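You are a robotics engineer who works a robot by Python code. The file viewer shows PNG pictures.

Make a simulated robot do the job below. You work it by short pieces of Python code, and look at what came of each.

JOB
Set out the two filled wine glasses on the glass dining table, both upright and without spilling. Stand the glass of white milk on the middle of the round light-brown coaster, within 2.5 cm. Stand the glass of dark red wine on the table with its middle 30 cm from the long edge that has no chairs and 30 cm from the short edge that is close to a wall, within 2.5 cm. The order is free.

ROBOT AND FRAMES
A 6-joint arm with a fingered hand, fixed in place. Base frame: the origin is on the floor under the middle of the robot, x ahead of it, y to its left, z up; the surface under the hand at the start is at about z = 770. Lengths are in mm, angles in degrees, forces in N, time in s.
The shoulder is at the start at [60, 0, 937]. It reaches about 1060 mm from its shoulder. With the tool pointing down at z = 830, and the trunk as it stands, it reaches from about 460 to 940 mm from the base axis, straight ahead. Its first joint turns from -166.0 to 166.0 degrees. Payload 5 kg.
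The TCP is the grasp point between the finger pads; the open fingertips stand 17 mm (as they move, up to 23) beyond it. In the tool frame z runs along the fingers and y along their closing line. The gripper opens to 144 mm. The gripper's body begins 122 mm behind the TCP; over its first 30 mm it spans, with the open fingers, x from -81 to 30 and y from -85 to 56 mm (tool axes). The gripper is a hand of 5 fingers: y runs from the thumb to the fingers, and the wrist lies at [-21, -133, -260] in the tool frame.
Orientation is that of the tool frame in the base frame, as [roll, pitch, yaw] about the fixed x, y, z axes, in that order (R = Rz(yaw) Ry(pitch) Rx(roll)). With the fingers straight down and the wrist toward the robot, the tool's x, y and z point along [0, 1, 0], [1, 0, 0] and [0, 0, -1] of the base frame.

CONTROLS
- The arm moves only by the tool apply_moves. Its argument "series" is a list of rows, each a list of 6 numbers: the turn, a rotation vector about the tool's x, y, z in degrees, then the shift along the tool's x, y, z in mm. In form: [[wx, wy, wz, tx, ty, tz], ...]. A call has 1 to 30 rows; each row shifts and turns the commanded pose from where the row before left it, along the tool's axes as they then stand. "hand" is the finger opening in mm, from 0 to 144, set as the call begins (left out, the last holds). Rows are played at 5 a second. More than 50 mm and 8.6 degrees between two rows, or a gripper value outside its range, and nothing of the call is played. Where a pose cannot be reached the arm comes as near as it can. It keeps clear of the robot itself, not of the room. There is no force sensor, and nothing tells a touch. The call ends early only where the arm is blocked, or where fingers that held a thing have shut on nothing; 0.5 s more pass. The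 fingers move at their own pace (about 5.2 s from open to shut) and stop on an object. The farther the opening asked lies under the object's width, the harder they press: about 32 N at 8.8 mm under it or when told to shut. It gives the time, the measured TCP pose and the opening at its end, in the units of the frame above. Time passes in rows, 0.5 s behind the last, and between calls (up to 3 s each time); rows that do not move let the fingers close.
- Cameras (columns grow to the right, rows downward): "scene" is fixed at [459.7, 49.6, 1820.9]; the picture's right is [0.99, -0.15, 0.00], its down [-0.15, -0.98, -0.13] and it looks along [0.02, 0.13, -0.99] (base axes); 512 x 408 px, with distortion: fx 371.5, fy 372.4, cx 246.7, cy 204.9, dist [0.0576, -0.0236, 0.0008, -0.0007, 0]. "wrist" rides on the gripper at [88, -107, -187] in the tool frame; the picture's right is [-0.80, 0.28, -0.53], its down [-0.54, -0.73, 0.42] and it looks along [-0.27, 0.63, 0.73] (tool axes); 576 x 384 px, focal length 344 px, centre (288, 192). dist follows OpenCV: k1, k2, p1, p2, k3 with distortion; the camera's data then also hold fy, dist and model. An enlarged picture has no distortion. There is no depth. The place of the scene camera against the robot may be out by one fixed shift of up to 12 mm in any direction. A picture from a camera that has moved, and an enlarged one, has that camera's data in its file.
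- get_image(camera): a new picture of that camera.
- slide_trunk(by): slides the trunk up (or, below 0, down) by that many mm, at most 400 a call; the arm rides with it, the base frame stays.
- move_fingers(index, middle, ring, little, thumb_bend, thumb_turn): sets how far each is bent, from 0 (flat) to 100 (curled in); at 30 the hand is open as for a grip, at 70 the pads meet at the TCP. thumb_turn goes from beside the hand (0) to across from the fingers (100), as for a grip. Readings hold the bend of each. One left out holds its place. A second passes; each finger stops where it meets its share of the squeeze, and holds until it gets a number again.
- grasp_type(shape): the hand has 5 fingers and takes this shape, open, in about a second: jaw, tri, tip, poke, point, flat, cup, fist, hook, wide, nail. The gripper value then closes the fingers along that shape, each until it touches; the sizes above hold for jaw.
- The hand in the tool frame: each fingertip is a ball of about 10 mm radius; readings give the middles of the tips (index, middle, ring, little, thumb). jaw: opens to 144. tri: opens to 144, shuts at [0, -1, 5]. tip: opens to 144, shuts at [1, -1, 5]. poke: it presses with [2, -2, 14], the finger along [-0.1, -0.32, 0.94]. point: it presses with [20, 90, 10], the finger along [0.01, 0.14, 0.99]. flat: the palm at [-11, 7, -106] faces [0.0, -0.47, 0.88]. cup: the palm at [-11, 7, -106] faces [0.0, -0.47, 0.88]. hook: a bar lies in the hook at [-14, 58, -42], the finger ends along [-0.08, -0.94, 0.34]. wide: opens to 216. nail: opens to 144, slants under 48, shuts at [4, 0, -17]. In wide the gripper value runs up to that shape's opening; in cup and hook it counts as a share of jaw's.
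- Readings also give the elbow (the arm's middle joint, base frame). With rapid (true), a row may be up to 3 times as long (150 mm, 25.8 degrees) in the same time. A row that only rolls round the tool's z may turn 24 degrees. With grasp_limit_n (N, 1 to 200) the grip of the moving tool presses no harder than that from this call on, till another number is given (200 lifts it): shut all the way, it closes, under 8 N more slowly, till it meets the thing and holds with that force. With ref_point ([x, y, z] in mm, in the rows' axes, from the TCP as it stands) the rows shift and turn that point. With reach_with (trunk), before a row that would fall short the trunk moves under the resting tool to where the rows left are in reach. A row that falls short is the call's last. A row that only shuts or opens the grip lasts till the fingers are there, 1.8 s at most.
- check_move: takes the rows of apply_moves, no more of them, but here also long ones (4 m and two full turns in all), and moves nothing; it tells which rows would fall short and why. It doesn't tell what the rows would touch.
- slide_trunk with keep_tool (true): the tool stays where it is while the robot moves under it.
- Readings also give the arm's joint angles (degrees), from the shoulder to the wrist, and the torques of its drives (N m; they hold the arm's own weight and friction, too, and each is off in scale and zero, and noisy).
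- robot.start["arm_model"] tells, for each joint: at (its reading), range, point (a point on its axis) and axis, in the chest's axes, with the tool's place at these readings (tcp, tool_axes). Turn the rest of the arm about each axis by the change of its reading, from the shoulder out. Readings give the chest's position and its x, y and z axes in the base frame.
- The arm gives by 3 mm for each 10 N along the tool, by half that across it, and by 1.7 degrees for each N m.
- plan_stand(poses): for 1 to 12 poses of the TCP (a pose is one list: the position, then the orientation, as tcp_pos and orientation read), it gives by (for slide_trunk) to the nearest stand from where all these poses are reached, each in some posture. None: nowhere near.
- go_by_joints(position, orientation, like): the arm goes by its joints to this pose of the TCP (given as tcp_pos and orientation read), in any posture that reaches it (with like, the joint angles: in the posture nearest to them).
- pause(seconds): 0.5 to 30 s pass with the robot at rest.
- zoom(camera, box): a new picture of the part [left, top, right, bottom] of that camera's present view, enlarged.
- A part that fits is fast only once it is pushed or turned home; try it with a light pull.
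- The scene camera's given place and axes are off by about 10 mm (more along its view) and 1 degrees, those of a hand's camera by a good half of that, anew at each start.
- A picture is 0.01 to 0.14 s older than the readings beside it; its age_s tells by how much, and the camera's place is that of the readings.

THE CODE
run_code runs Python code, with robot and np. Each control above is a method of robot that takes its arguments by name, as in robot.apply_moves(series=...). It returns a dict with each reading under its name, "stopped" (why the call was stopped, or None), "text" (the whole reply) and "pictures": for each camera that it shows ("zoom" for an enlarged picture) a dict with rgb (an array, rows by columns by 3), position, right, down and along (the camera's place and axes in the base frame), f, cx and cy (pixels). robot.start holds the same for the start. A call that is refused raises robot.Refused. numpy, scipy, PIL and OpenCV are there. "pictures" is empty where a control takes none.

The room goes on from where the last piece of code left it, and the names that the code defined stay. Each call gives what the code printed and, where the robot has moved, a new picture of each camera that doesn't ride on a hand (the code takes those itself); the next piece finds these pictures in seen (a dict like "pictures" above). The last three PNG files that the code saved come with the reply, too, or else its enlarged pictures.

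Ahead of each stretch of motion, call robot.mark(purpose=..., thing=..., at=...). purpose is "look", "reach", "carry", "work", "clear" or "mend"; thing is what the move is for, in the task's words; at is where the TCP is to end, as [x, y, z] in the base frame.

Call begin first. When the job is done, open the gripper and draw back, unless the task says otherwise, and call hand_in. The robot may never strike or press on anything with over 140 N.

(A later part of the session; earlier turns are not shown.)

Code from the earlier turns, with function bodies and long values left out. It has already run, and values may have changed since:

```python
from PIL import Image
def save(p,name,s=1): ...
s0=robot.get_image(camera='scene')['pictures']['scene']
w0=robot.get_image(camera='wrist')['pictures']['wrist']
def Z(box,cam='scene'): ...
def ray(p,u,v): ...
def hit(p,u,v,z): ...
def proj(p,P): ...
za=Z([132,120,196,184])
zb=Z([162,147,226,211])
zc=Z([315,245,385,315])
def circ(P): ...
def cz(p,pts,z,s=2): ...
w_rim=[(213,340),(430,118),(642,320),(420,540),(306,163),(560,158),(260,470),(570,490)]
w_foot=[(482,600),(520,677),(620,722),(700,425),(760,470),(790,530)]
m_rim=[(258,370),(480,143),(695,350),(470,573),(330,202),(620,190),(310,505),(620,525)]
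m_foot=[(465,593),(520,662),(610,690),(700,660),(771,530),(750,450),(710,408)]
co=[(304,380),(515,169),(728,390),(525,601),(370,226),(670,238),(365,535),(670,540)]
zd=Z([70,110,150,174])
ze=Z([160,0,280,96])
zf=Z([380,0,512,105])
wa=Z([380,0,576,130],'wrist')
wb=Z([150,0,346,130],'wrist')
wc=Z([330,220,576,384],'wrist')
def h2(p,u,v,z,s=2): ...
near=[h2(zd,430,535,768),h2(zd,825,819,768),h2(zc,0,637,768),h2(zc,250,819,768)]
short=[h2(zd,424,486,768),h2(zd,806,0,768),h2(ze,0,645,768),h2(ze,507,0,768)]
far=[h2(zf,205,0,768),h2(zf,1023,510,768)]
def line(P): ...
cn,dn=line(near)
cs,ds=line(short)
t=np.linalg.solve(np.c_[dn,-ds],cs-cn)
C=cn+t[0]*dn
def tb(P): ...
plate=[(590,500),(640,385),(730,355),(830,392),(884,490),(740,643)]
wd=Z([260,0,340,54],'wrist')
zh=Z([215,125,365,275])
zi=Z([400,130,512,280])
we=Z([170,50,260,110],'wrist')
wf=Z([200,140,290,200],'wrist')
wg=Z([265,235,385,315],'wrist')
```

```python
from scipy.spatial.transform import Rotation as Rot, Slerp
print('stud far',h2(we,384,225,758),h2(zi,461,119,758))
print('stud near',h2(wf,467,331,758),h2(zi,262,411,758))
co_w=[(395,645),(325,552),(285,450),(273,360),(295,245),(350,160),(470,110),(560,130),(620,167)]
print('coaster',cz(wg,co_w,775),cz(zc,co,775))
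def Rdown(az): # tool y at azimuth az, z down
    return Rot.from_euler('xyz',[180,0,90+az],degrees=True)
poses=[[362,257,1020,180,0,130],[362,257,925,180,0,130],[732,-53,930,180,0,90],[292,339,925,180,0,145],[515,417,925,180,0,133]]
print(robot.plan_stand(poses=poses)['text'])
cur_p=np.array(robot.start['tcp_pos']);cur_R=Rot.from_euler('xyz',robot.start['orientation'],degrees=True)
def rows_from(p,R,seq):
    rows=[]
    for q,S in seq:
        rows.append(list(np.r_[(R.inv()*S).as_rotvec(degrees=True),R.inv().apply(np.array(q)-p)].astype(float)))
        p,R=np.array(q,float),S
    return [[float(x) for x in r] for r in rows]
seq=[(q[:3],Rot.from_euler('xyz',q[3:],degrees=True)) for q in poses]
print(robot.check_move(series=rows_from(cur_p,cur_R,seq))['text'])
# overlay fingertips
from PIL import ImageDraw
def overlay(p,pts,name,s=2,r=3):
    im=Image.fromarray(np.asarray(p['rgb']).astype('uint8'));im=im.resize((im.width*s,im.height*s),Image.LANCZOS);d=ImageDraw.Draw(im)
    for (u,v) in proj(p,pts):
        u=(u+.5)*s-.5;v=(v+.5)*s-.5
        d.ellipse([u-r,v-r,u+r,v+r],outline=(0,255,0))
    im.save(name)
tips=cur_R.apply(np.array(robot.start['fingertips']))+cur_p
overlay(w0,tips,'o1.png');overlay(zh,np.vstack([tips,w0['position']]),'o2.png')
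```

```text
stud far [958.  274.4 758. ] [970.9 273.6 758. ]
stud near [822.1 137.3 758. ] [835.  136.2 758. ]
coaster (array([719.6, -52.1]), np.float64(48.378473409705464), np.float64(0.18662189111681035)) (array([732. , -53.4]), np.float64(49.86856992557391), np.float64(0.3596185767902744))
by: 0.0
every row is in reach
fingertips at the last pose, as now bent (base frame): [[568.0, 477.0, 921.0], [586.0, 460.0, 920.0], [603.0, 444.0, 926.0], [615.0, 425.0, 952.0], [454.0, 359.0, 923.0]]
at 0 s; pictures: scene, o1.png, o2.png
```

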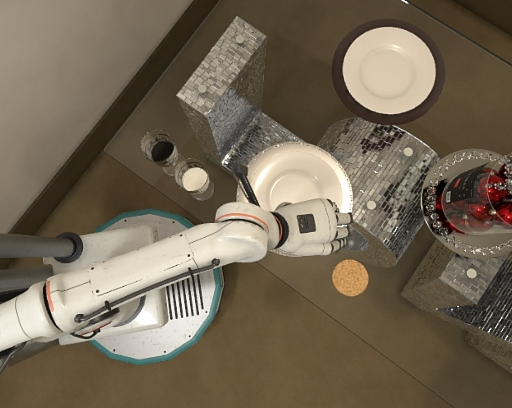

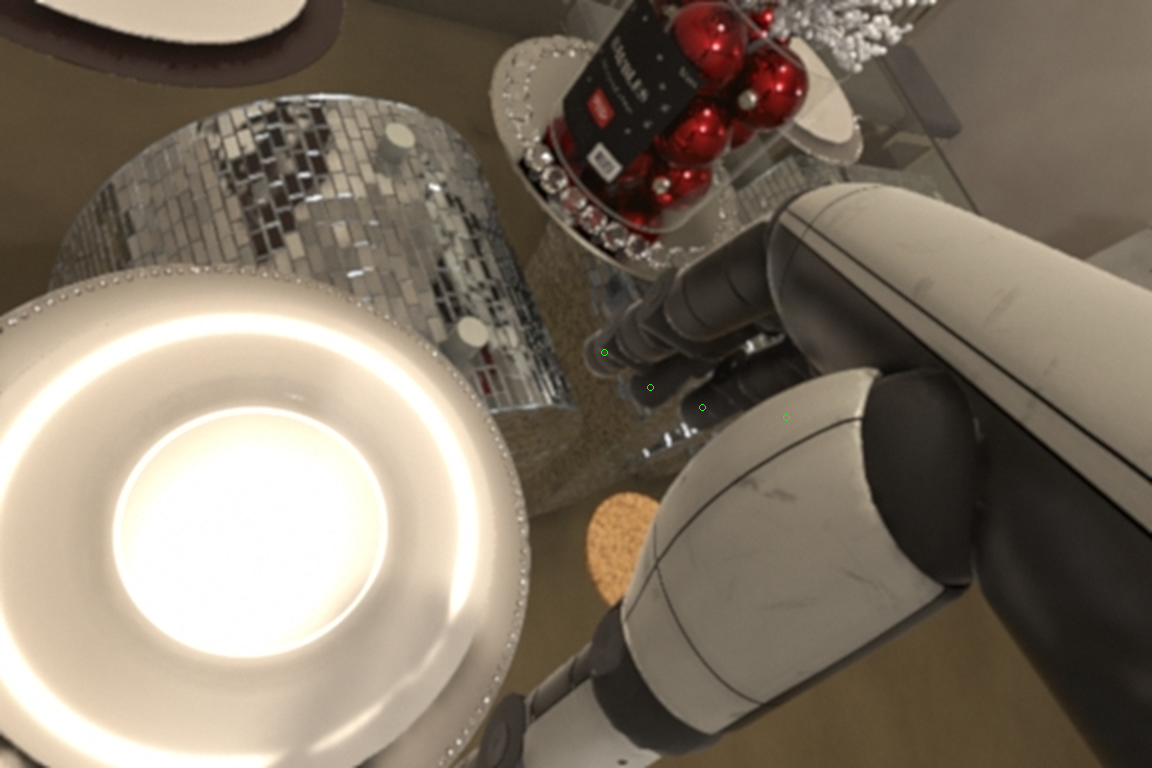

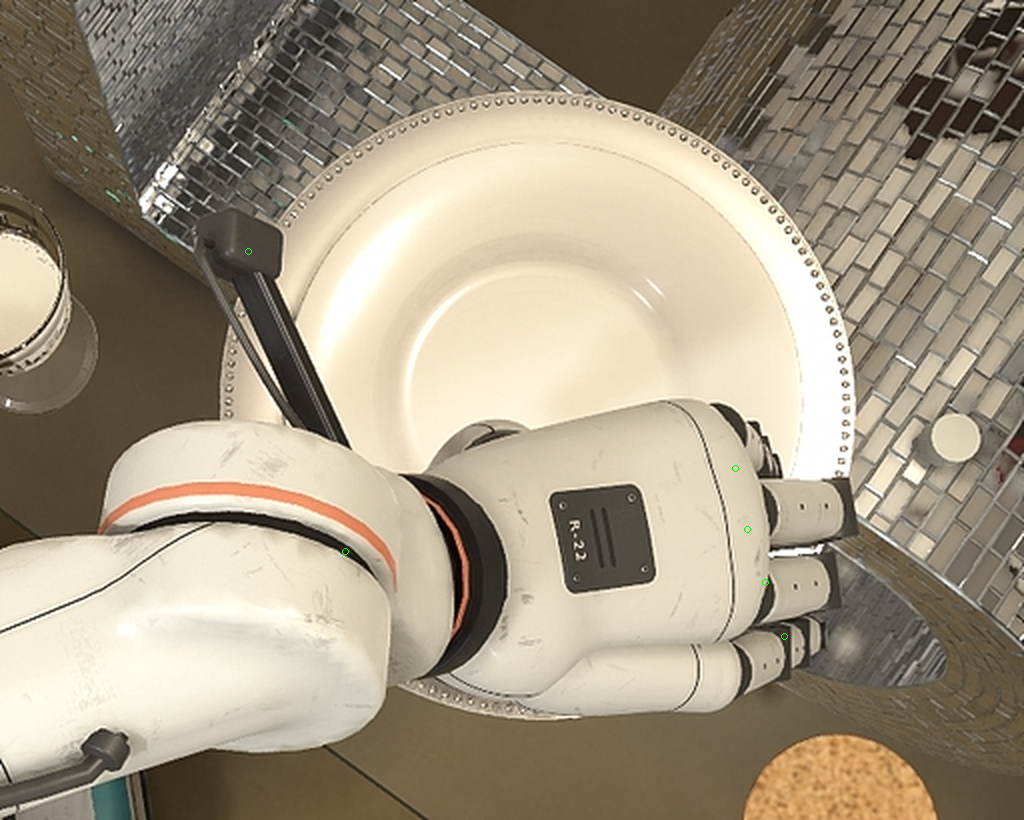

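```python
from scipy.interpolate import BSpline
cmd_p=cur_p.copy();cmd_R=cur_R
def dense(pts,rad):
    pts=[np.array(p,float) for p in pts];out=[pts[0]]
    for i in range(1,len(pts)-1):
        a,b,c=pts[i-1],pts[i],pts[i+1]
        ra,rc=rad[i-1]
        s=b+(a-b)/np.linalg.norm(a-b)*ra;e=b+(c-b)/np.linalg.norm(c-b)*rc
        for t in np.linspace(0,1,20): out.append((1-t)**2*s+2*t*(1-t)*b+t*t*e)
    out.append(pts[-1]);return np.array(out)
def plan(pts,R1,n,rad=(),ramp=0.3,rot=(0,1)):
    D=dense([cmd_p]+list(pts),rad);L=np.r_[0,np.cumsum(np.linalg.norm(np.diff(D,axis=0),axis=1))]
    t=np.linspace(0,1,1001);v=np.sin(np.pi/2*np.clip(np.minimum(t,1-t)/ramp,0,1))**1.5
    S=np.cumsum(v);S=(S-S[0])/(S[-1]-S[0]);s=np.interp(np.arange(1,n+1)/n,t,S)
    sl=Slerp([0,1],Rot.concatenate([cmd_R,R1]))
    seq=[]
    for x in s:
        u=np.clip((x-rot[0])/(rot[1]-rot[0]),0,1)
        seq.append((np.array([np.interp(x*L[-1],L,D[:,k]) for k in range(3)]),sl(u)))
    return seq
def go(seq,**kw):
    global cmd_p,cmd_R,last
    rows=rows_from(cmd_p,cmd_R,seq)
    last=robot.apply_moves(series=rows,**kw)
    cmd_p,cmd_R=np.array(seq[-1][0],float),seq[-1][1]
    print('cmd',cmd_p,cmd_R.as_euler('xyz',degrees=True));print(last['text'])
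    return last
robot.mark(purpose='reach',thing='glass of white milk',at=[354,260,930])
r=robot.grasp_type(shape='tri');print(r['text'])
go(plan([[480,180,1025],[354,260,1018]],Rdown(40),12,rad=[(90,90)]))
w1=robot.get_image(camera='wrist')['pictures']['wrist'];st1=last
save(w1,'w1.png',2)
```

```text
clock: 0.9
tcp_pos: [580.4, 109.0, 994.8]
orientation: [180.0, 0.1, 90.1]
finger_gap: 142.4
shape: tri
bend: [31.0, 30.0, 94.0, 92.0, 31.0, 97.0]
fingertips: [[11.8, 81.1, 5.7], [-13.1, 81.9, 6.3], [-35.7, -10.1, -75.5], [-52.2, -13.5, -78.8], [0.5, -83.1, 3.2]]
joint angles: [-12.6, -8.6, 0.0, 109.1, -24.5, 50.9, 4.8]
joint torques: [0.8, -16.88, -1.95, -18.7, -0.17, -2.09, 0.05]
elbow: [47.1, -6.7, 1291.7]
trunk travel left (down, up): [-346.0, 244.0]
chest position: [0.9, 0.4, 936.4]
chest axes: [[1.0, 0.0, -0.0005], [0.0, 1.0, -0.0006], [0.0005, 0.0006, 1.0]]
cmd [ 354.  260. 1018.] [180.   0. 130.]
clock: 4.3
tcp_pos: [354.7, 259.1, 1018.0]
orientation: [179.8, -0.3, 129.8]
finger_gap: 142.4
shape: tri
bend: [31.0, 30.0, 95.0, 96.0, 30.0, 97.0]
fingertips: [[13.3, 81.5, 4.4], [-12.2, 82.0, 7.2], [-34.6, -9.6, -77.9], [-51.7, -11.8, -88.0], [0.5, -83.1, 3.2]]
joint angles: [-37.0, -31.9, 0.0, 124.5, -13.2, 58.8, -19.6]
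joint torques: [1.64, -8.91, -2.01, -20.17, 0.48, -1.86, 0.03]
elbow: [-63.5, -92.9, 1260.5]
joints allow a turn about the tool's z of: [140.0, -110.0]
trunk travel left (down, up): [-346.0, 244.0]
chest position: [0.1, 1.6, 938.0]
chest axes: [[1.0, 0.0, 0.0001], [0.0, 1.0, -0.0007], [-0.0001, 0.0007, 1.0]]
at 4 s; pictures: scene, w1.png
```

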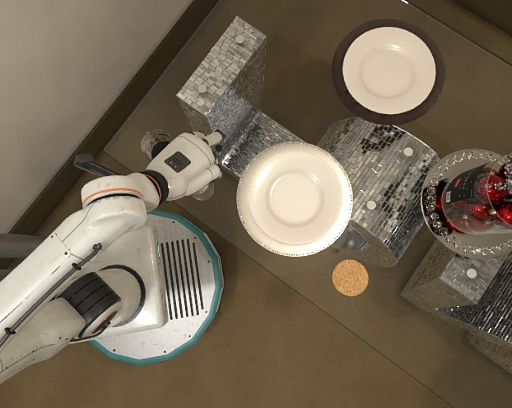

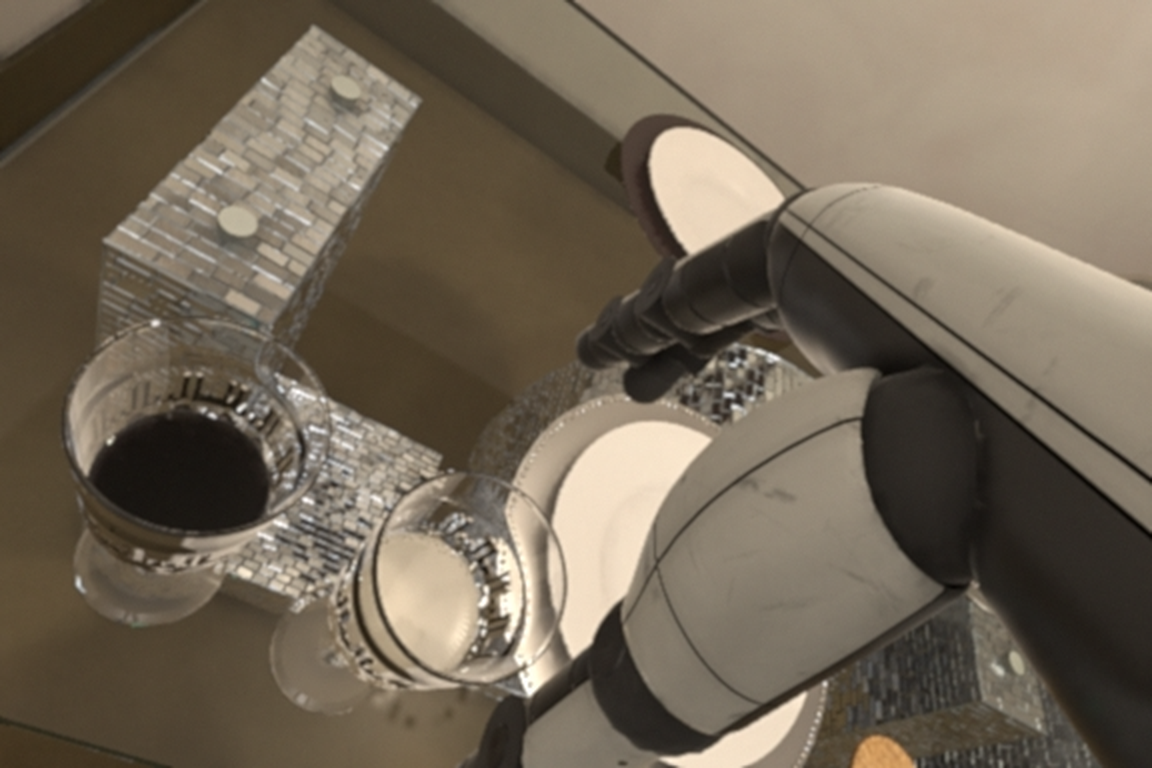

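```python
xa=Z([120,228,300,364],'wrist');xb=Z([10,150,190,320],'wrist');xc=Z([0,0,220,146],'wrist')
for n,z in (('xa',xa),('xb',xb),('xc',xc)):
    save(z,n+'.png',2)
```

```text
at 4 s; pictures: xa.png, xb.png, xc.png
```

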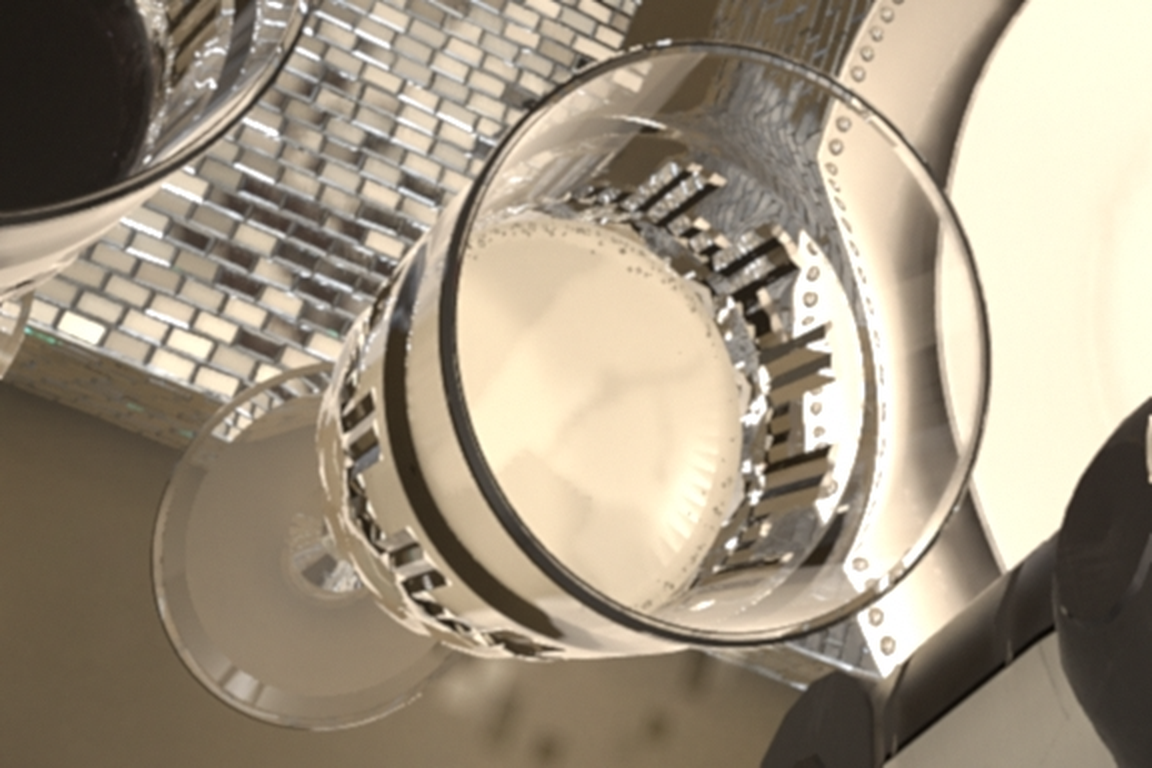

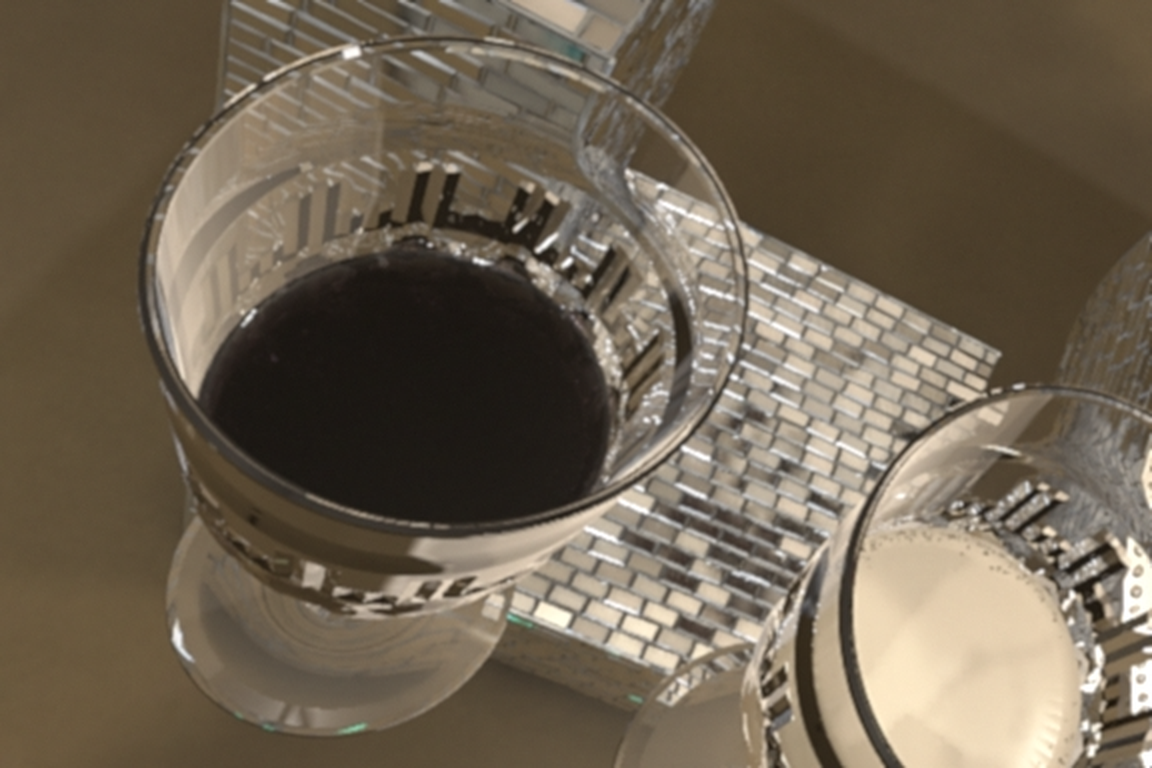

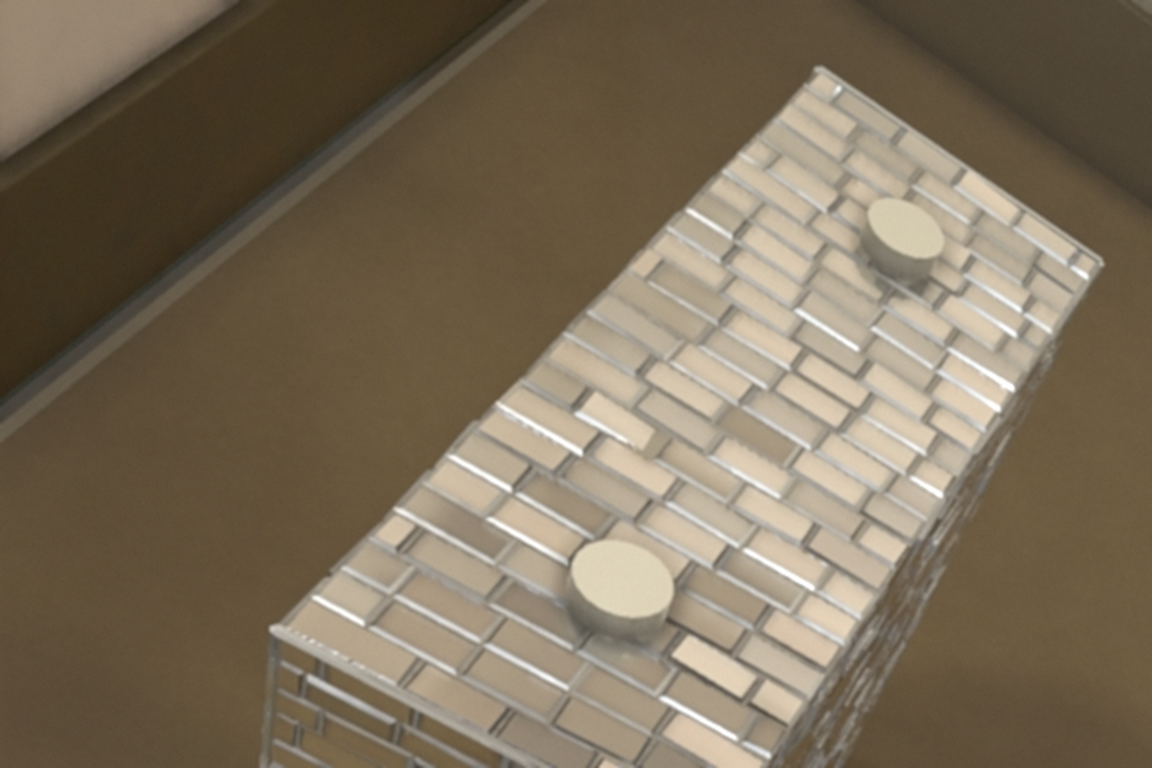

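```python
xd=Z([0,300,126,384],'wrist');xe=Z([410,300,536,384],'wrist');xf=Z([60,110,240,250])
for n,z in (('xd',xd),('xe',xe),('xf',xf)):
    save(z,n+'.png',2)
```

```text
at 4 s; pictures: xd.png, xe.png, xf.png
```

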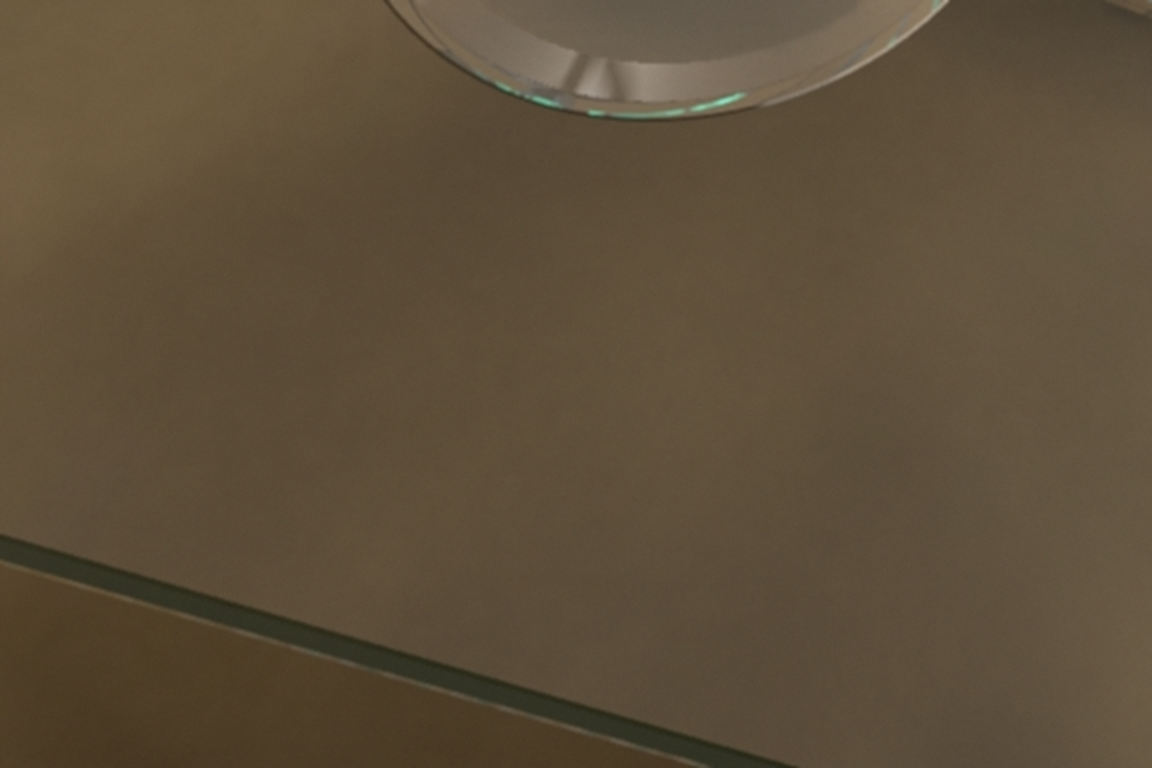

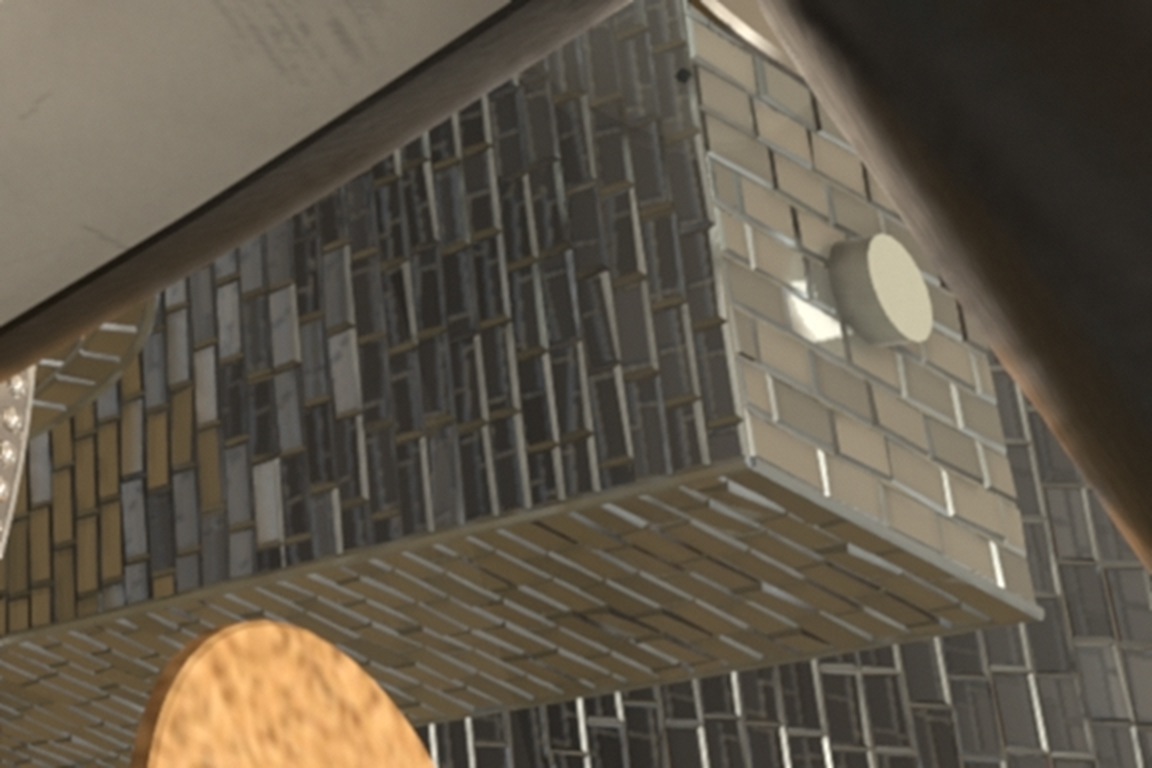

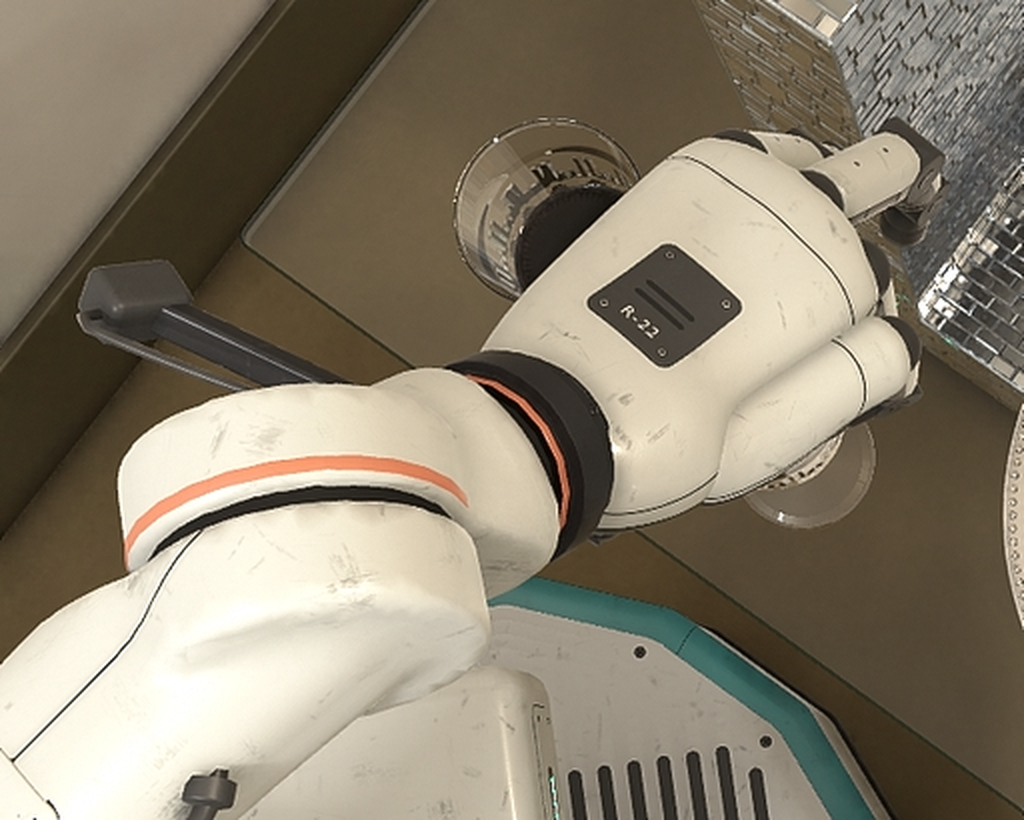

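```python
from scipy.optimize import least_squares
obs=[] # (kind,name,shot,pic,pts)
def add(kind,name,shot,p,pts): obs.append((kind,name,shot,p,np.array([ray(p,u/2,v/2)[1] for u,v in pts])))
add('pt','s1','S',ze,[(361,748)]);add('pt','s2','S',ze,[(681,331)]);add('pt','s3','S',zi,[(262,411)]);add('pt','s4','S',zi,[(461,119)]);add('pt','s5','S',zi,[(799,780)])
add('pt','s3','w0',wf,[(467,331)]);add('pt','s4','w0',we,[(384,225)])
add('pt','s1','w1',xc,[(622,579)]);add('pt','s2','w1',xc,[(905,229)]);add('pt','s5','w1',xe,[(900,288)])
add('c','co','S',zc,[(307,380),(515,171),(728,390),(525,601),(372,228),(670,238),(365,535),(670,540)]);add('c','co','w0',wg,co_w)
add('c','co','w1',xe,[(147,765),(170,690),(215,635),(265,619),(330,645),(390,705),(430,762)])
add('c','wr','S',za,w_rim);add('c','wf','S',za,w_foot);add('c','mr','S',zb,m_rim);add('c','mf','S',zb,m_foot)
add('c','mr','w1',xa,[(440,320),(470,190),(560,85),(690,38),(830,78),(940,185),(992,360),(960,510),(870,603),(735,645),(600,610),(485,490)])
add('c','mf','w1',xa,[(151,565),(180,462),(240,395),(320,364),(190,670),(305,730),(400,700)])
add('c','wr','w1',xb,[(138,280),(180,155),(300,62),(450,36),(600,75),(710,175),(749,285),(715,415),(600,503),(450,535),(290,500),(185,410)])
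add('c','wf','w1',xb,[(166,600),(190,525),(205,690),(320,736),(430,708),(490,655),(512,595)])
add('l','near','S',zd,[(430,535),(825,819)]);add('l','near','S',zc,[(0,637),(250,819)]);add('l','near','w1',xd,[(0,561),(705,767)])
add('l','short','S',zd,[(424,486),(806,0)]);add('l','short','S',ze,[(0,645),(507,0)]);add('l','short','w1',xc,[(0,402),(515,0)])
P0=dict(S=np.zeros(6),M=np.zeros(6),w0=np.zeros(6),w1=np.zeros(6),s1=[400,560],s2=[530,700],s3=[830,137],s4=[960,274],s5=[1080,-100],zs=[758],zt=[770],co=[725,-53],rc=[50],hc=[5],w=[290,340],m=[360,257],rr=[40],rf=[35],h=[187],C=[92,413],th=[-45])
def solve(P0):
    keys=list(P0);sz=[len(P0[k]) for k in keys];ix=np.cumsum([0]+sz)
    un=lambda x:{k:x[ix[i]:ix[i+1]] for i,k in enumerate(keys)}
    def res(x,show=False):
        P=un(x);R=[]
        for kind,name,shot,p,D in obs:
            o,D=corr(P,shot,p,D)
            zt=P['zt'][0]
            if kind=='pt': z=P['zs'][0]
            elif kind=='l': z=zt-2
            else: c,r,z=circle(P,name)
            H=o+D*((z-o[2])/D[:,2])[:,None];H=H[:,:2]
            if kind=='pt': e=(H-P[name]).ravel()/0.5
            elif kind=='c': e=(np.linalg.norm(H-c,axis=1)-r)/0.6
            else:
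                a=np.radians(P['th'][0]);n=np.array([-np.sin(a),np.cos(a)]) if name=='near' else np.array([np.cos(a),np.sin(a)])
                e=(H-P['C'])@n/1.0
            if show: print(name,shot,e)
            R.append(e)
        R+= [P['S']/[10,10,15,1,1,1],P['M']/[3,3,4,.5,.5,.5],(P['zt']-770)/5,(P['hc']-5)/2,(P['zt']-P['zs']-11)/3]
        for k in keys:
            if k[0]=='w' and k[1:].isdigit(): R.append(P[k]/[.7,.7,.7,.12,.12,.12])
        return np.concatenate(R)
    s=least_squares(res,np.concatenate([np.array(P0[k],float) for k in keys]))
    sd=np.sqrt(np.diag(np.linalg.inv(s.jac.T@s.jac)));res(s.x,True)
    P=un(s.x);SD=un(sd)
    for k in keys: print(k,np.round(P[k],2).tolist(),'+-',SD[k])
    return P
def corr(P,shot,p,D):
    o=np.array(p['position'],float)
    if shot!='S':
        B=np.c_[p['right'],p['down'],p['along']]
        o=o+B@P['M'][:3];D=Rot.from_rotvec(B@P['M'][3:],degrees=True).apply(D)
    if shot in P:
        o=o+P[shot][:3];D=Rot.from_rotvec(P[shot][3:],degrees=True).apply(D)
    return o,D
def circle(P,name):
    zt=P['zt'][0]
    if name=='co': return P['co'],P['rc'][0],zt+P['hc'][0]
    return (P[name[:-1]],P['rr'][0],zt+P['h'][0]) if name[-1]=='r' else (P[name[:-1]],P['rf'][0],zt+1)
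P=solve(P0)
def target(P):
    a=np.radians(P['th'][0]);return P['C']+300*np.array([np.cos(a),np.sin(a)])+300*np.array([-np.sin(a),np.cos(a)])
print('target',target(P))
```

```text
s1 S [ 0.2 -0.3]
s2 S [0.4 0.1]
s3 S [ 0.4 -0.2]
s4 S [-0.3 -0.1]
s5 S [-0.1  0.2]
s3 w0 [-0.4  0.2]
s4 w0 [0.3 0.1]
s1 w1 [-0.2  0.3]
s2 w1 [-0.4 -0.1]
s5 w1 [ 0.1 -0.2]
co S [-0.   1.  -0.3  0.2 -0.2  1.8  1.8 -0.1]
co w0 [-1.8 -0.6  0.2  0.7 -0.2 -0.3 -0.1 -0.5 -0.9]
co w1 [-0.1 -0.4 -0.1  0.7  0.  -0.9  0.1]
wr S [-0.2  0.7 -0.9 -0.4 -0.4  0.3  0.3  1.2]
wf S [ 0.2  0.8  0.3  0.3 -0.1  0.1]
mr S [ 0.4  0.3 -0.5 -0.3  0.4  0.6  1.   1.4]
mf S [ 0.2  0.1  0.2 -0.7  0.   0.6  0.1]
mr w1 [ 0.1 -0.1 -0.6  0.2 -0.8 -0.3  0.4  1.1 -0.5 -0.5 -0.2 -0.3]
mf w1 [ 0.4 -0.4 -0.1 -0.3 -0.   0.5 -1.8]
wr w1 [-0.1 -0.2  0.   0.  -0.2 -1.1 -0.2  0.9 -0.6 -0.5 -0.  -0.6]
wf w1 [ 0.1  0.4 -0.8 -0.4  0.3  0.8 -0.8]
near S [-0.3  0.4]
near S [0.  0.1]
near w1 [-0.1 -0.2]
short S [ 0.1 -0. ]
short S [0.3 0.1]
short w1 [-0.6  0.1]
S [-0.25, 1.85, 17.95, -0.2, 0.81, -0.43] +- [3.  2.8 6.3 0.1 0.1 0.4]
M [-0.48, 2.82, -1.83, 0.17, 0.63, 0.12] +- [2.4 2.7 3.  0.2 0.2 0.3]
w0 [-0.13, 0.19, -0.09, 0.02, 0.01, -0.01] +- [0.7 0.7 0.7 0.1 0.1 0.1]
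w1 [0.13, -0.19, 0.05, -0.0, -0.06, -0.01] +- [0.7 0.7 0.7 0.1 0.1 0.1]
s1 [392.91, 566.01] +- [4.3 4.6]
s2 [530.71, 703.36] +- [5.3 5.8]
s3 [824.46, 132.3] +- [4.6 4.2]
s4 [962.11, 269.72] +- [5.8 5.2]
s5 [1056.75, -100.4] +- [6.2 5.6]
zs [758.36] +- [4.]
zt [770.0] +- [3.7]
co [720.0, -59.19] +- [3.8 3.6]
rc [49.93] +- [0.4]
hc [5.17] +- [1.1]
w [276.39, 344.07] +- [3.  3.1]
m [346.92, 259.32] +- [2.7 2.7]
rr [41.11] +- [0.3]
rf [36.01] +- [0.3]
h [191.71] +- [1.8]
C [72.03, 422.1] +- [3.8 3.9]
th [-45.17] +- [0.4]
target [496.3 420.9]
at 4 s; pictures: none, as the robot has not moved
```

```python
def pose(r): return np.array(r['tcp_pos']),Rot.from_euler('xyz',r['orientation'],degrees=True)
p1,R1=pose(st1)
xg=Z([230,110,470,290],'wrist')
a=np.linspace(0,2*np.pi,60)
pts=np.vstack([np.c_[41*np.cos(a),41*np.sin(a)-1,z+0*a] for z in (-10,-22,-34)])
overlay(xg,R1.apply(pts)+p1,'o1.png')
def tri(rs):
    A=sum(np.eye(3)-np.outer(d,d) for o,d in rs);b=sum((np.eye(3)-np.outer(d,d))@o for o,d in rs);return np.linalg.solve(A,b)
def cray(shot,p,u,v):
    o,D=corr(P,shot,p,ray(p,u/2,v/2)[1][None]);return o,D[0]
# index finger joints: wrist rays cut with the plane x=13 of the tool
for n,(u,v) in dict(mcp=(800,262),pip=(665,298),dip=(625,328),tip=(598,348)).items():
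    o,d=ray(w1,u/2,v/2);o=R1.inv().apply(o-p1);d=R1.inv().apply(d);print(n,o+d*(13-o[0])/d[0])
for n,(u,v) in dict(base=(900,480),mcp=(680,660),ip=(520,750)).items():
    o,d=ray(w1,u/2,v/2);o=R1.inv().apply(o-p1);d=R1.inv().apply(d);print(n,o+d*(8-o[0])/d[0])
```

```text
mcp [  13.    39.9 -104. ]
pip [ 13.   79.1 -36.7]
dip [ 13.   81.2 -11.2]
tip [13.  83.   8.5]
base [   8.   -34.9 -128.4]
mcp [  8.  -58.5 -80.2]
ip [  8.  -73.2 -26.2]
at 4 s; pictures: o1.png
```

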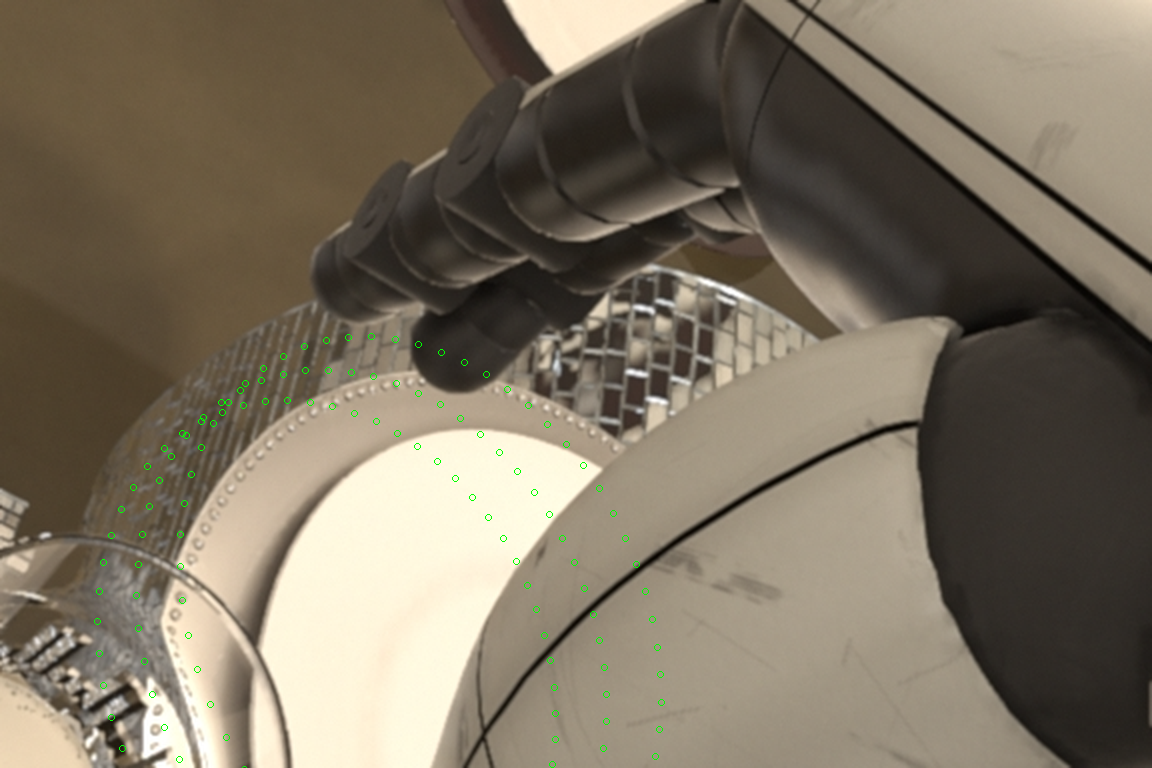

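```python
robot.mark(purpose='reach',thing='glass of white milk',at=[348,260,944])
go(plan([[347.7,260,990],[347.7,260,944]],Rdown(40),7,rad=[(20,20)],ramp=0.45),hand=104)
w2=robot.get_image(camera='wrist')['pictures']['wrist'];st2=last
save(w2,'w2.png',2)
ya=Z([130,160,430,384],'wrist');save(ya,'ya.png',2)
```

```text
cmd [347.7 260.  944. ] [180.  -0. 130.]
clock: 5.2
tcp_pos: [354.7, 258.5, 1016.2]
orientation: [179.9, -0.2, 129.8]
finger_gap: 107.6
shape: tri
bend: [41.0, 40.0, 95.0, 96.0, 40.0, 98.0]
fingertips: [[11.8, 62.4, 5.8], [-12.9, 64.6, 5.7], [-34.6, -9.6, -77.9], [-51.7, -11.8, -88.0], [0.3, -63.3, 5.1]]
joint angles: [-37.0, -32.0, 0.0, 124.9, -13.1, 58.5, -19.5]
joint torques: [0.87, -8.22, -2.03, -19.17, 0.4, -1.93, 0.12]
elbow: [-63.5, -92.9, 1260.5]
out of reach, approached as far as the arm can: row 2 (row 2: the arm would meet the robot's body; short by 10.0 mm and 0.0 degrees)
joints allow a turn about the tool's z of: [140.0, -110.0]
trunk travel left (down, up): [-346.0, 244.0]
chest position: [0.1, 1.6, 938.0]
chest axes: [[1.0, 0.0, 0.0001], [0.0, 1.0, -0.0007], [-0.0001, 0.0007, 1.0]]
at 5 s; pictures: scene, w2.png, ya.png
```

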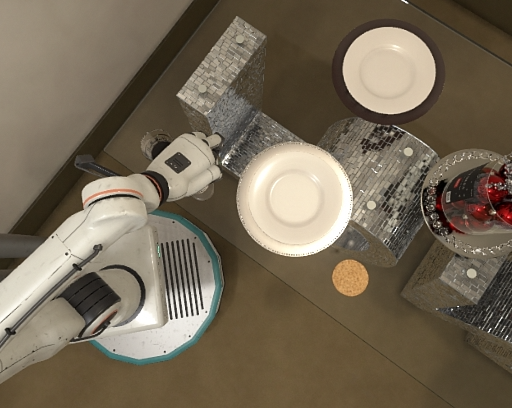

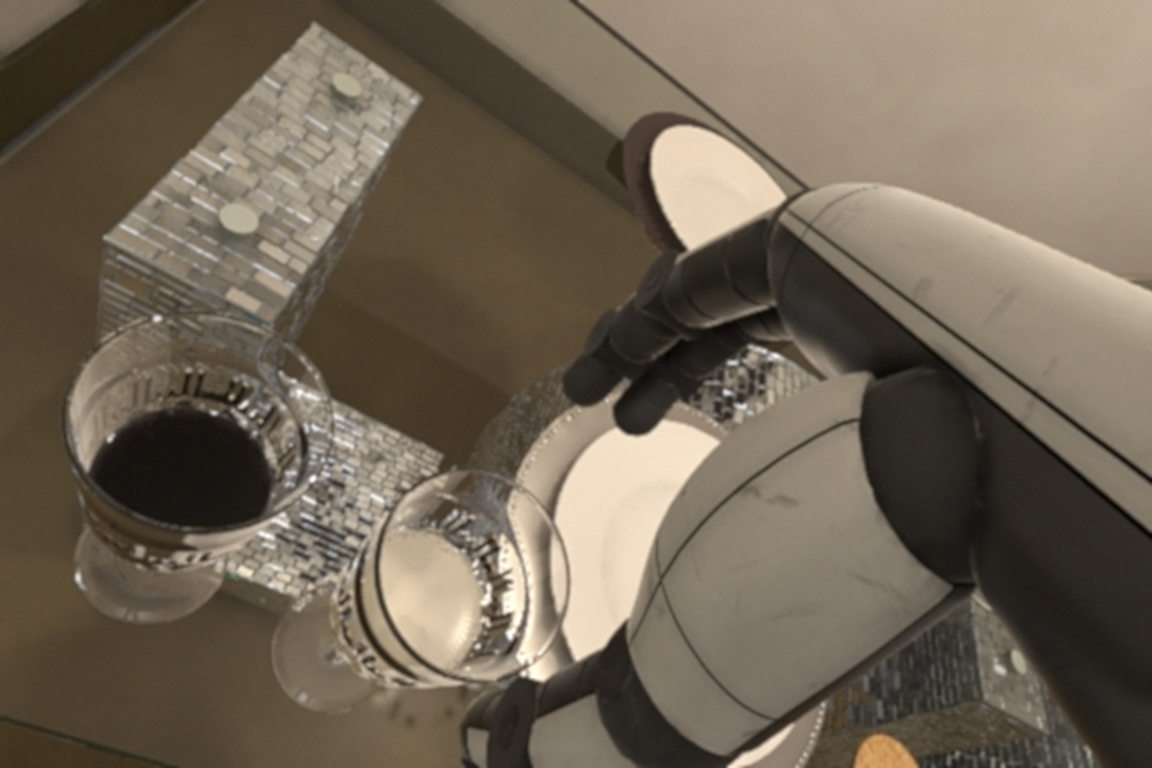

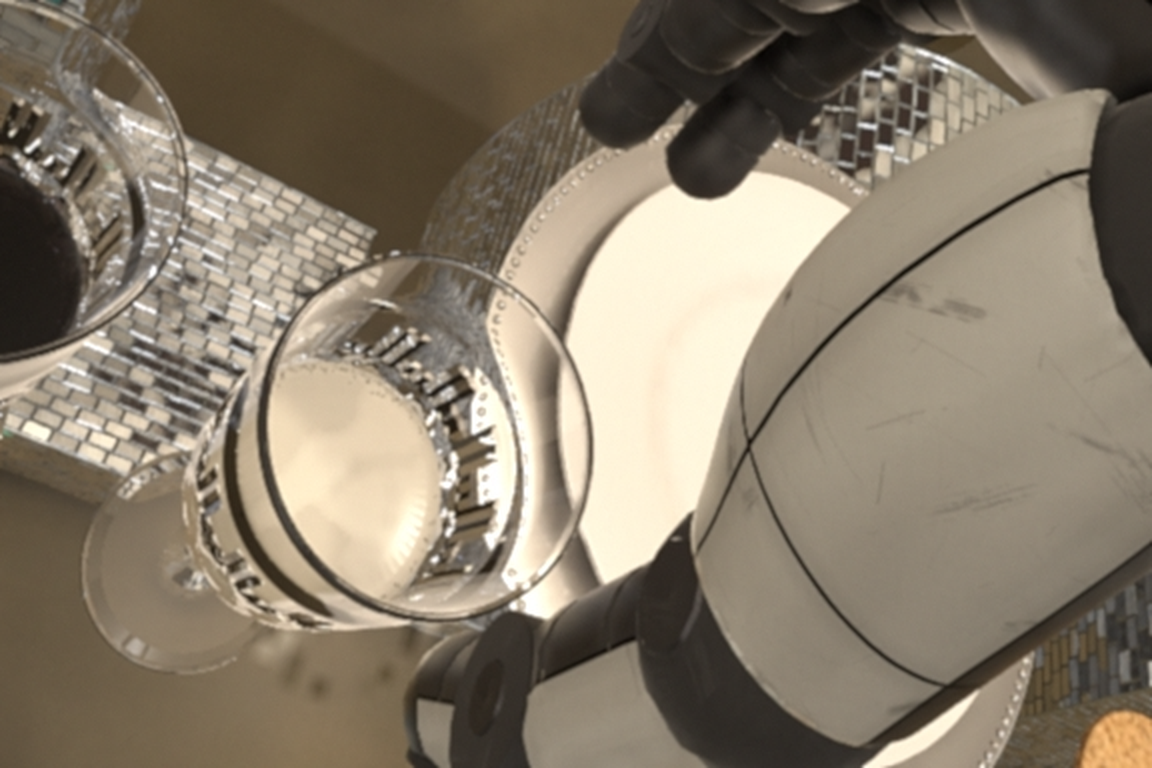

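```python
cmd_p,cmd_R=pose(st2)
am=robot.start['arm_model']
def fk(q,dz=0,pts=False):
    R=np.eye(3);t=np.zeros(3);out=[]
    for i in range(7):
        ax=np.array(am['axis'][i]);c=np.array(am['point'][i]);out.append(R@c+t+[0.5,1.5,937+dz])
        Ri=Rot.from_rotvec(ax*np.radians(q[i]-am['at'][i])).as_matrix()
        t=t+R@(c-Ri@c);R=R@Ri
    p=R@np.array(am['tcp'])+t+[0.5,1.5,937+dz]
    if pts: return np.array(out)
    return p,Rot.from_matrix(R@np.array(am['tool_axes']).T)
def ik(p,R,q0,dz=0):
    def f(x):
        a,B=fk(np.insert(x,2,0),dz);return np.r_[a-p,(B.inv()*R).as_rotvec()*300]
    s=least_squares(f,np.delete(q0,2));return np.insert(s.x,2,0),np.linalg.norm(s.fun)
q=np.array(st2['joint angles']);print(fk(q)[0])
for dz in (0,60,100,150):
    print('dz',dz)
    for p,az in [([354.7,258.5,1016],40),([348,260,944],40),([348,260,944],20),([348,260,944],60),([277,345,1000],50),([277,345,944],50),([277,345,944],30),([720,-59,949],0),([496,421,944],40)]:
        print('  ',p,az,*ik(np.array(p),Rdown(az),q,dz))
for az in (10,20,30,40,50,60,70):
    print(az,robot.check_move(series=rows_from(cmd_p,cmd_R,plan([[347.7,260,990],[347.7,260,944]],Rdown(az),8,rad=[(20,20)],ramp=0.45)))['text'])
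```

```text
[ 353.8  258.8 1016.8]
dz 0
   [354.7, 258.5, 1016] 40 [-37.  -31.8   0.  124.8 -13.3  58.5 -19.5] 3.23962691057384e-13
   [348, 260, 944] 40 [-38.2 -32.    0.  135.  -10.5  46.6 -14.9] 1.0155978609585142e-12
   [348, 260, 944] 20 [-48.7 -31.3   0.  134.6 -37.9  53.5  26.5] 2.0170813488302833e-13
   [348, 260, 944] 60 [-29.  -28.2   0.  132.5  11.5  53.4 -58.2] 2.548815356382697e-13
   [277, 345, 1000] 50 [-57.1 -29.5   0.  125.6 -20.4  55.2  -5.1] 3.1134013224776694e-10
   [277, 345, 944] 50 [-57.1 -28.7   0.  132.8 -18.6  45.7  -1. ] 1.7968123518087531e-13
   [277, 345, 944] 30 [-66.5 -26.7   0.  131.5 -43.7  55.9  36.1] 5.940870955109327e-13
   [720, -59, 949] 0 [  8.7  14.3   0.   89.7  -3.8  46.1 -25.4] 2.1432362981745847e-13
   [496, 421, 944] 40 [-42.5   4.6   0.  102.4 -13.3  41.9  -6.8] 2.9265685353176714e-12
dz 60
   [354.7, 258.5, 1016] 40 [-37.  -31.5   0.  133.  -10.   48.4 -17.1] 2.7362317633681577e-13
   [348, 260, 944] 40 [-38.2 -29.5   0.  141.9  -7.   35.5 -12.4] 4.104149717474868e-13
   [348, 260, 944] 20 [-48.7 -28.8   0.  141.5 -39.7  43.4  35.6] 8.577266827435534e-12
   [348, 260, 944] 60 [-29.  -25.5   0.  139.2  19.3  43.6 -62.1] 1.1133156646055582e-12
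   [277, 345, 1000] 50 [-57.1 -28.5   0.  133.3 -18.5  45.   -0.7] 1.1800015781286895e-13
   [277, 345, 944] 50 [-57.1 -25.9   0.  139.6 -17.4  34.7   4.2] 2.2382073479600123e-13
   [277, 345, 944] 30 [-66.5 -24.    0.  138.2 -46.1  46.3  45.9] 8.514902768813655e-11
   [720, -59, 949] 0 [  8.7  16.5   0.   95.4   0.4  37.  -25. ] 2.8565298496505675e-13
   [496, 421, 944] 40 [-42.5   7.3   0.  108.  -11.4  32.3  -3.5] 9.231358040151968e-12
dz 100
   [354.7, 258.5, 1016] 40 [-37.  -30.2   0.  137.8  -7.6  41.3 -15.6] 3.518359551426766e-11
   [348, 260, 944] 40 [-38.2 -26.4   0.  145.9  -4.2  27.4 -10.9] 1.4460198487629363e-13
   [348, 260, 944] 20 [-48.7 -25.7   0.  145.4 -43.   36.4  43.9] 9.356611069828139e-14
   [348, 260, 944] 60 [-29.  -22.4   0.  143.   26.6  36.8 -66.8] 5.826427556915315e-10
   [277, 345, 1000] 50 [-57.1 -26.9   0.  137.9 -17.6  37.7   2.7] 3.125002830651783e-13
   [277, 345, 944] 50 [-57.1 -22.9   0.  143.4 -17.6  26.8   8.9] 6.121525999545321e-12
   [277, 345, 944] 30 [-66.5 -20.9   0.  141.9 -49.7  39.9  54.5] 2.2458244053918237e-13
   [720, -59, 949] 0 [  8.8  18.6   0.   98.4   3.7  31.1 -25.4] 3.093213553265333e-13
   [496, 421, 944] 40 [-42.5   9.7   0.  110.9 -10.5  26.   -1. ] 1.6862806992636679e-10
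dz 150
   [354.7, 258.5, 1016] 40 [-37.  -27.4   0.  143.2  -4.2  31.6 -13.9] 3.6651179807429844e-13
   [348, 260, 944] 40 [-38.2 -20.9   0.  149.9   0.4  16.3  -9.9] 1.023787988274007e-10
   [348, 260, 944] 20 [-48.7 -20.1   0.  149.3 -52.3  27.8  59.2] 4.708698345614901e-12
   [348, 260, 944] 60 [-29.  -16.9   0.  146.8  40.3  28.7 -77.8] 2.0454272468881697e-12
   [277, 345, 1000] 50 [-57.1 -23.4   0.  142.8 -17.5  28.    8.1] 1.972046420010292e-12
   [277, 345, 944] 50 [-57.1 -17.4   0.  147.2 -21.8  16.3  18.8] 2.648397800450883e-13
   [277, 345, 944] 30 [-66.5 -15.4   0.  145.6 -58.3  32.2  69. ] 1.3562188461647849e-09
   [720, -59, 949] 0 [   8.8   21.9    0.   101.3 -159.   -24.1  165.1] 2.688041364947542e-11
   [496, 421, 944] 40 [-42.5  13.6   0.  113.7 -10.   18.2   2.6] 2.0686740864874494e-13
10 would fall short: row 2, 3, 4 (row 2: the arm would meet the robot's body; short by 7.0 mm and 3.0 degrees; another posture of the arm reaches the last pose; with reach_with the robot looks for a place from which the rows are in reach)
fingertips at the last pose, as now bent (base frame): [[406.0, 282.0, 938.0], [412.0, 258.0, 938.0], [343.0, 224.0, 1022.0], [344.0, 208.0, 1033.0], [284.0, 248.0, 939.0]]
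20 would fall short: row 2, 3, 4, 5, 6 (row 2: the arm would meet the robot's body; short by 7.0 mm and 2.0 degrees; another posture of the arm reaches the last pose; with reach_with the robot looks for a place from which the rows are in reach)
fingertips at the last pose, as now bent (base frame): [[401.0, 292.0, 938.0], [411.0, 270.0, 938.0], [349.0, 224.0, 1022.0], [353.0, 208.0, 1033.0], [287.0, 238.0, 939.0]]
30 would fall short: row 2, 3, 4, 5, 6 (row 2: the arm would meet the robot's body; short by 7.0 mm and 1.0 degrees; another posture of the arm reaches the last pose; with reach_with the robot looks for a place from which the rows are in reach)
fingertips at the last pose, as now bent (base frame): [[394.0, 301.0, 938.0], [409.0, 281.0, 938.0], [356.0, 225.0, 1022.0], [362.0, 210.0, 1033.0], [291.0, 228.0, 939.0]]
40 would fall short: row 2, 3, 4, 5, 6 (row 2: the arm would meet the robot's body; short by 7.0 mm and 0.0 degrees; another posture of the arm reaches the last pose; with reach_with the robot looks for a place from which the rows are in reach)
fingertips at the last pose, as now bent (base frame): [[386.0, 309.0, 938.0], [404.0, 291.0, 938.0], [362.0, 227.0, 1022.0], [370.0, 214.0, 1033.0], [298.0, 219.0, 939.0]]
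50 would fall short: row 2, 3, 4, 5, 6 (row 2: the arm would meet the robot's body; short by 7.0 mm and 1.0 degrees; another posture of the arm reaches the last pose; with reach_with the robot looks for a place from which the rows are in reach)
fingertips at the last pose, as now bent (base frame): [[377.0, 315.0, 938.0], [398.0, 301.0, 938.0], [367.0, 230.0, 1022.0], [378.0, 218.0, 1033.0], [306.0, 211.0, 939.0]]
60 would fall short: row 2, 3, 4, 5, 6 (row 2: the arm would meet the robot's body; short by 7.0 mm and 2.0 degrees; another posture of the arm reaches the last pose; with reach_with the robot looks for a place from which the rows are in reach)
fingertips at the last pose, as now bent (base frame): [[367.0, 319.0, 938.0], [390.0, 309.0, 938.0], [372.0, 234.0, 1022.0], [385.0, 224.0, 1033.0], [315.0, 204.0, 940.0]]
70 would fall short: row 2, 3, 4, 5, 6 (row 2: the arm would meet the robot's body; short by 7.0 mm and 3.0 degrees; another posture of the arm reaches the last pose; with reach_with the robot looks for a place from which the rows are in reach)
fingertips at the last pose, as now bent (base frame): [[357.0, 322.0, 938.0], [381.0, 316.0, 938.0], [376.0, 239.0, 1022.0], [391.0, 231.0, 1032.0], [325.0, 200.0, 940.0]]
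at 5 s; pictures: scene
```

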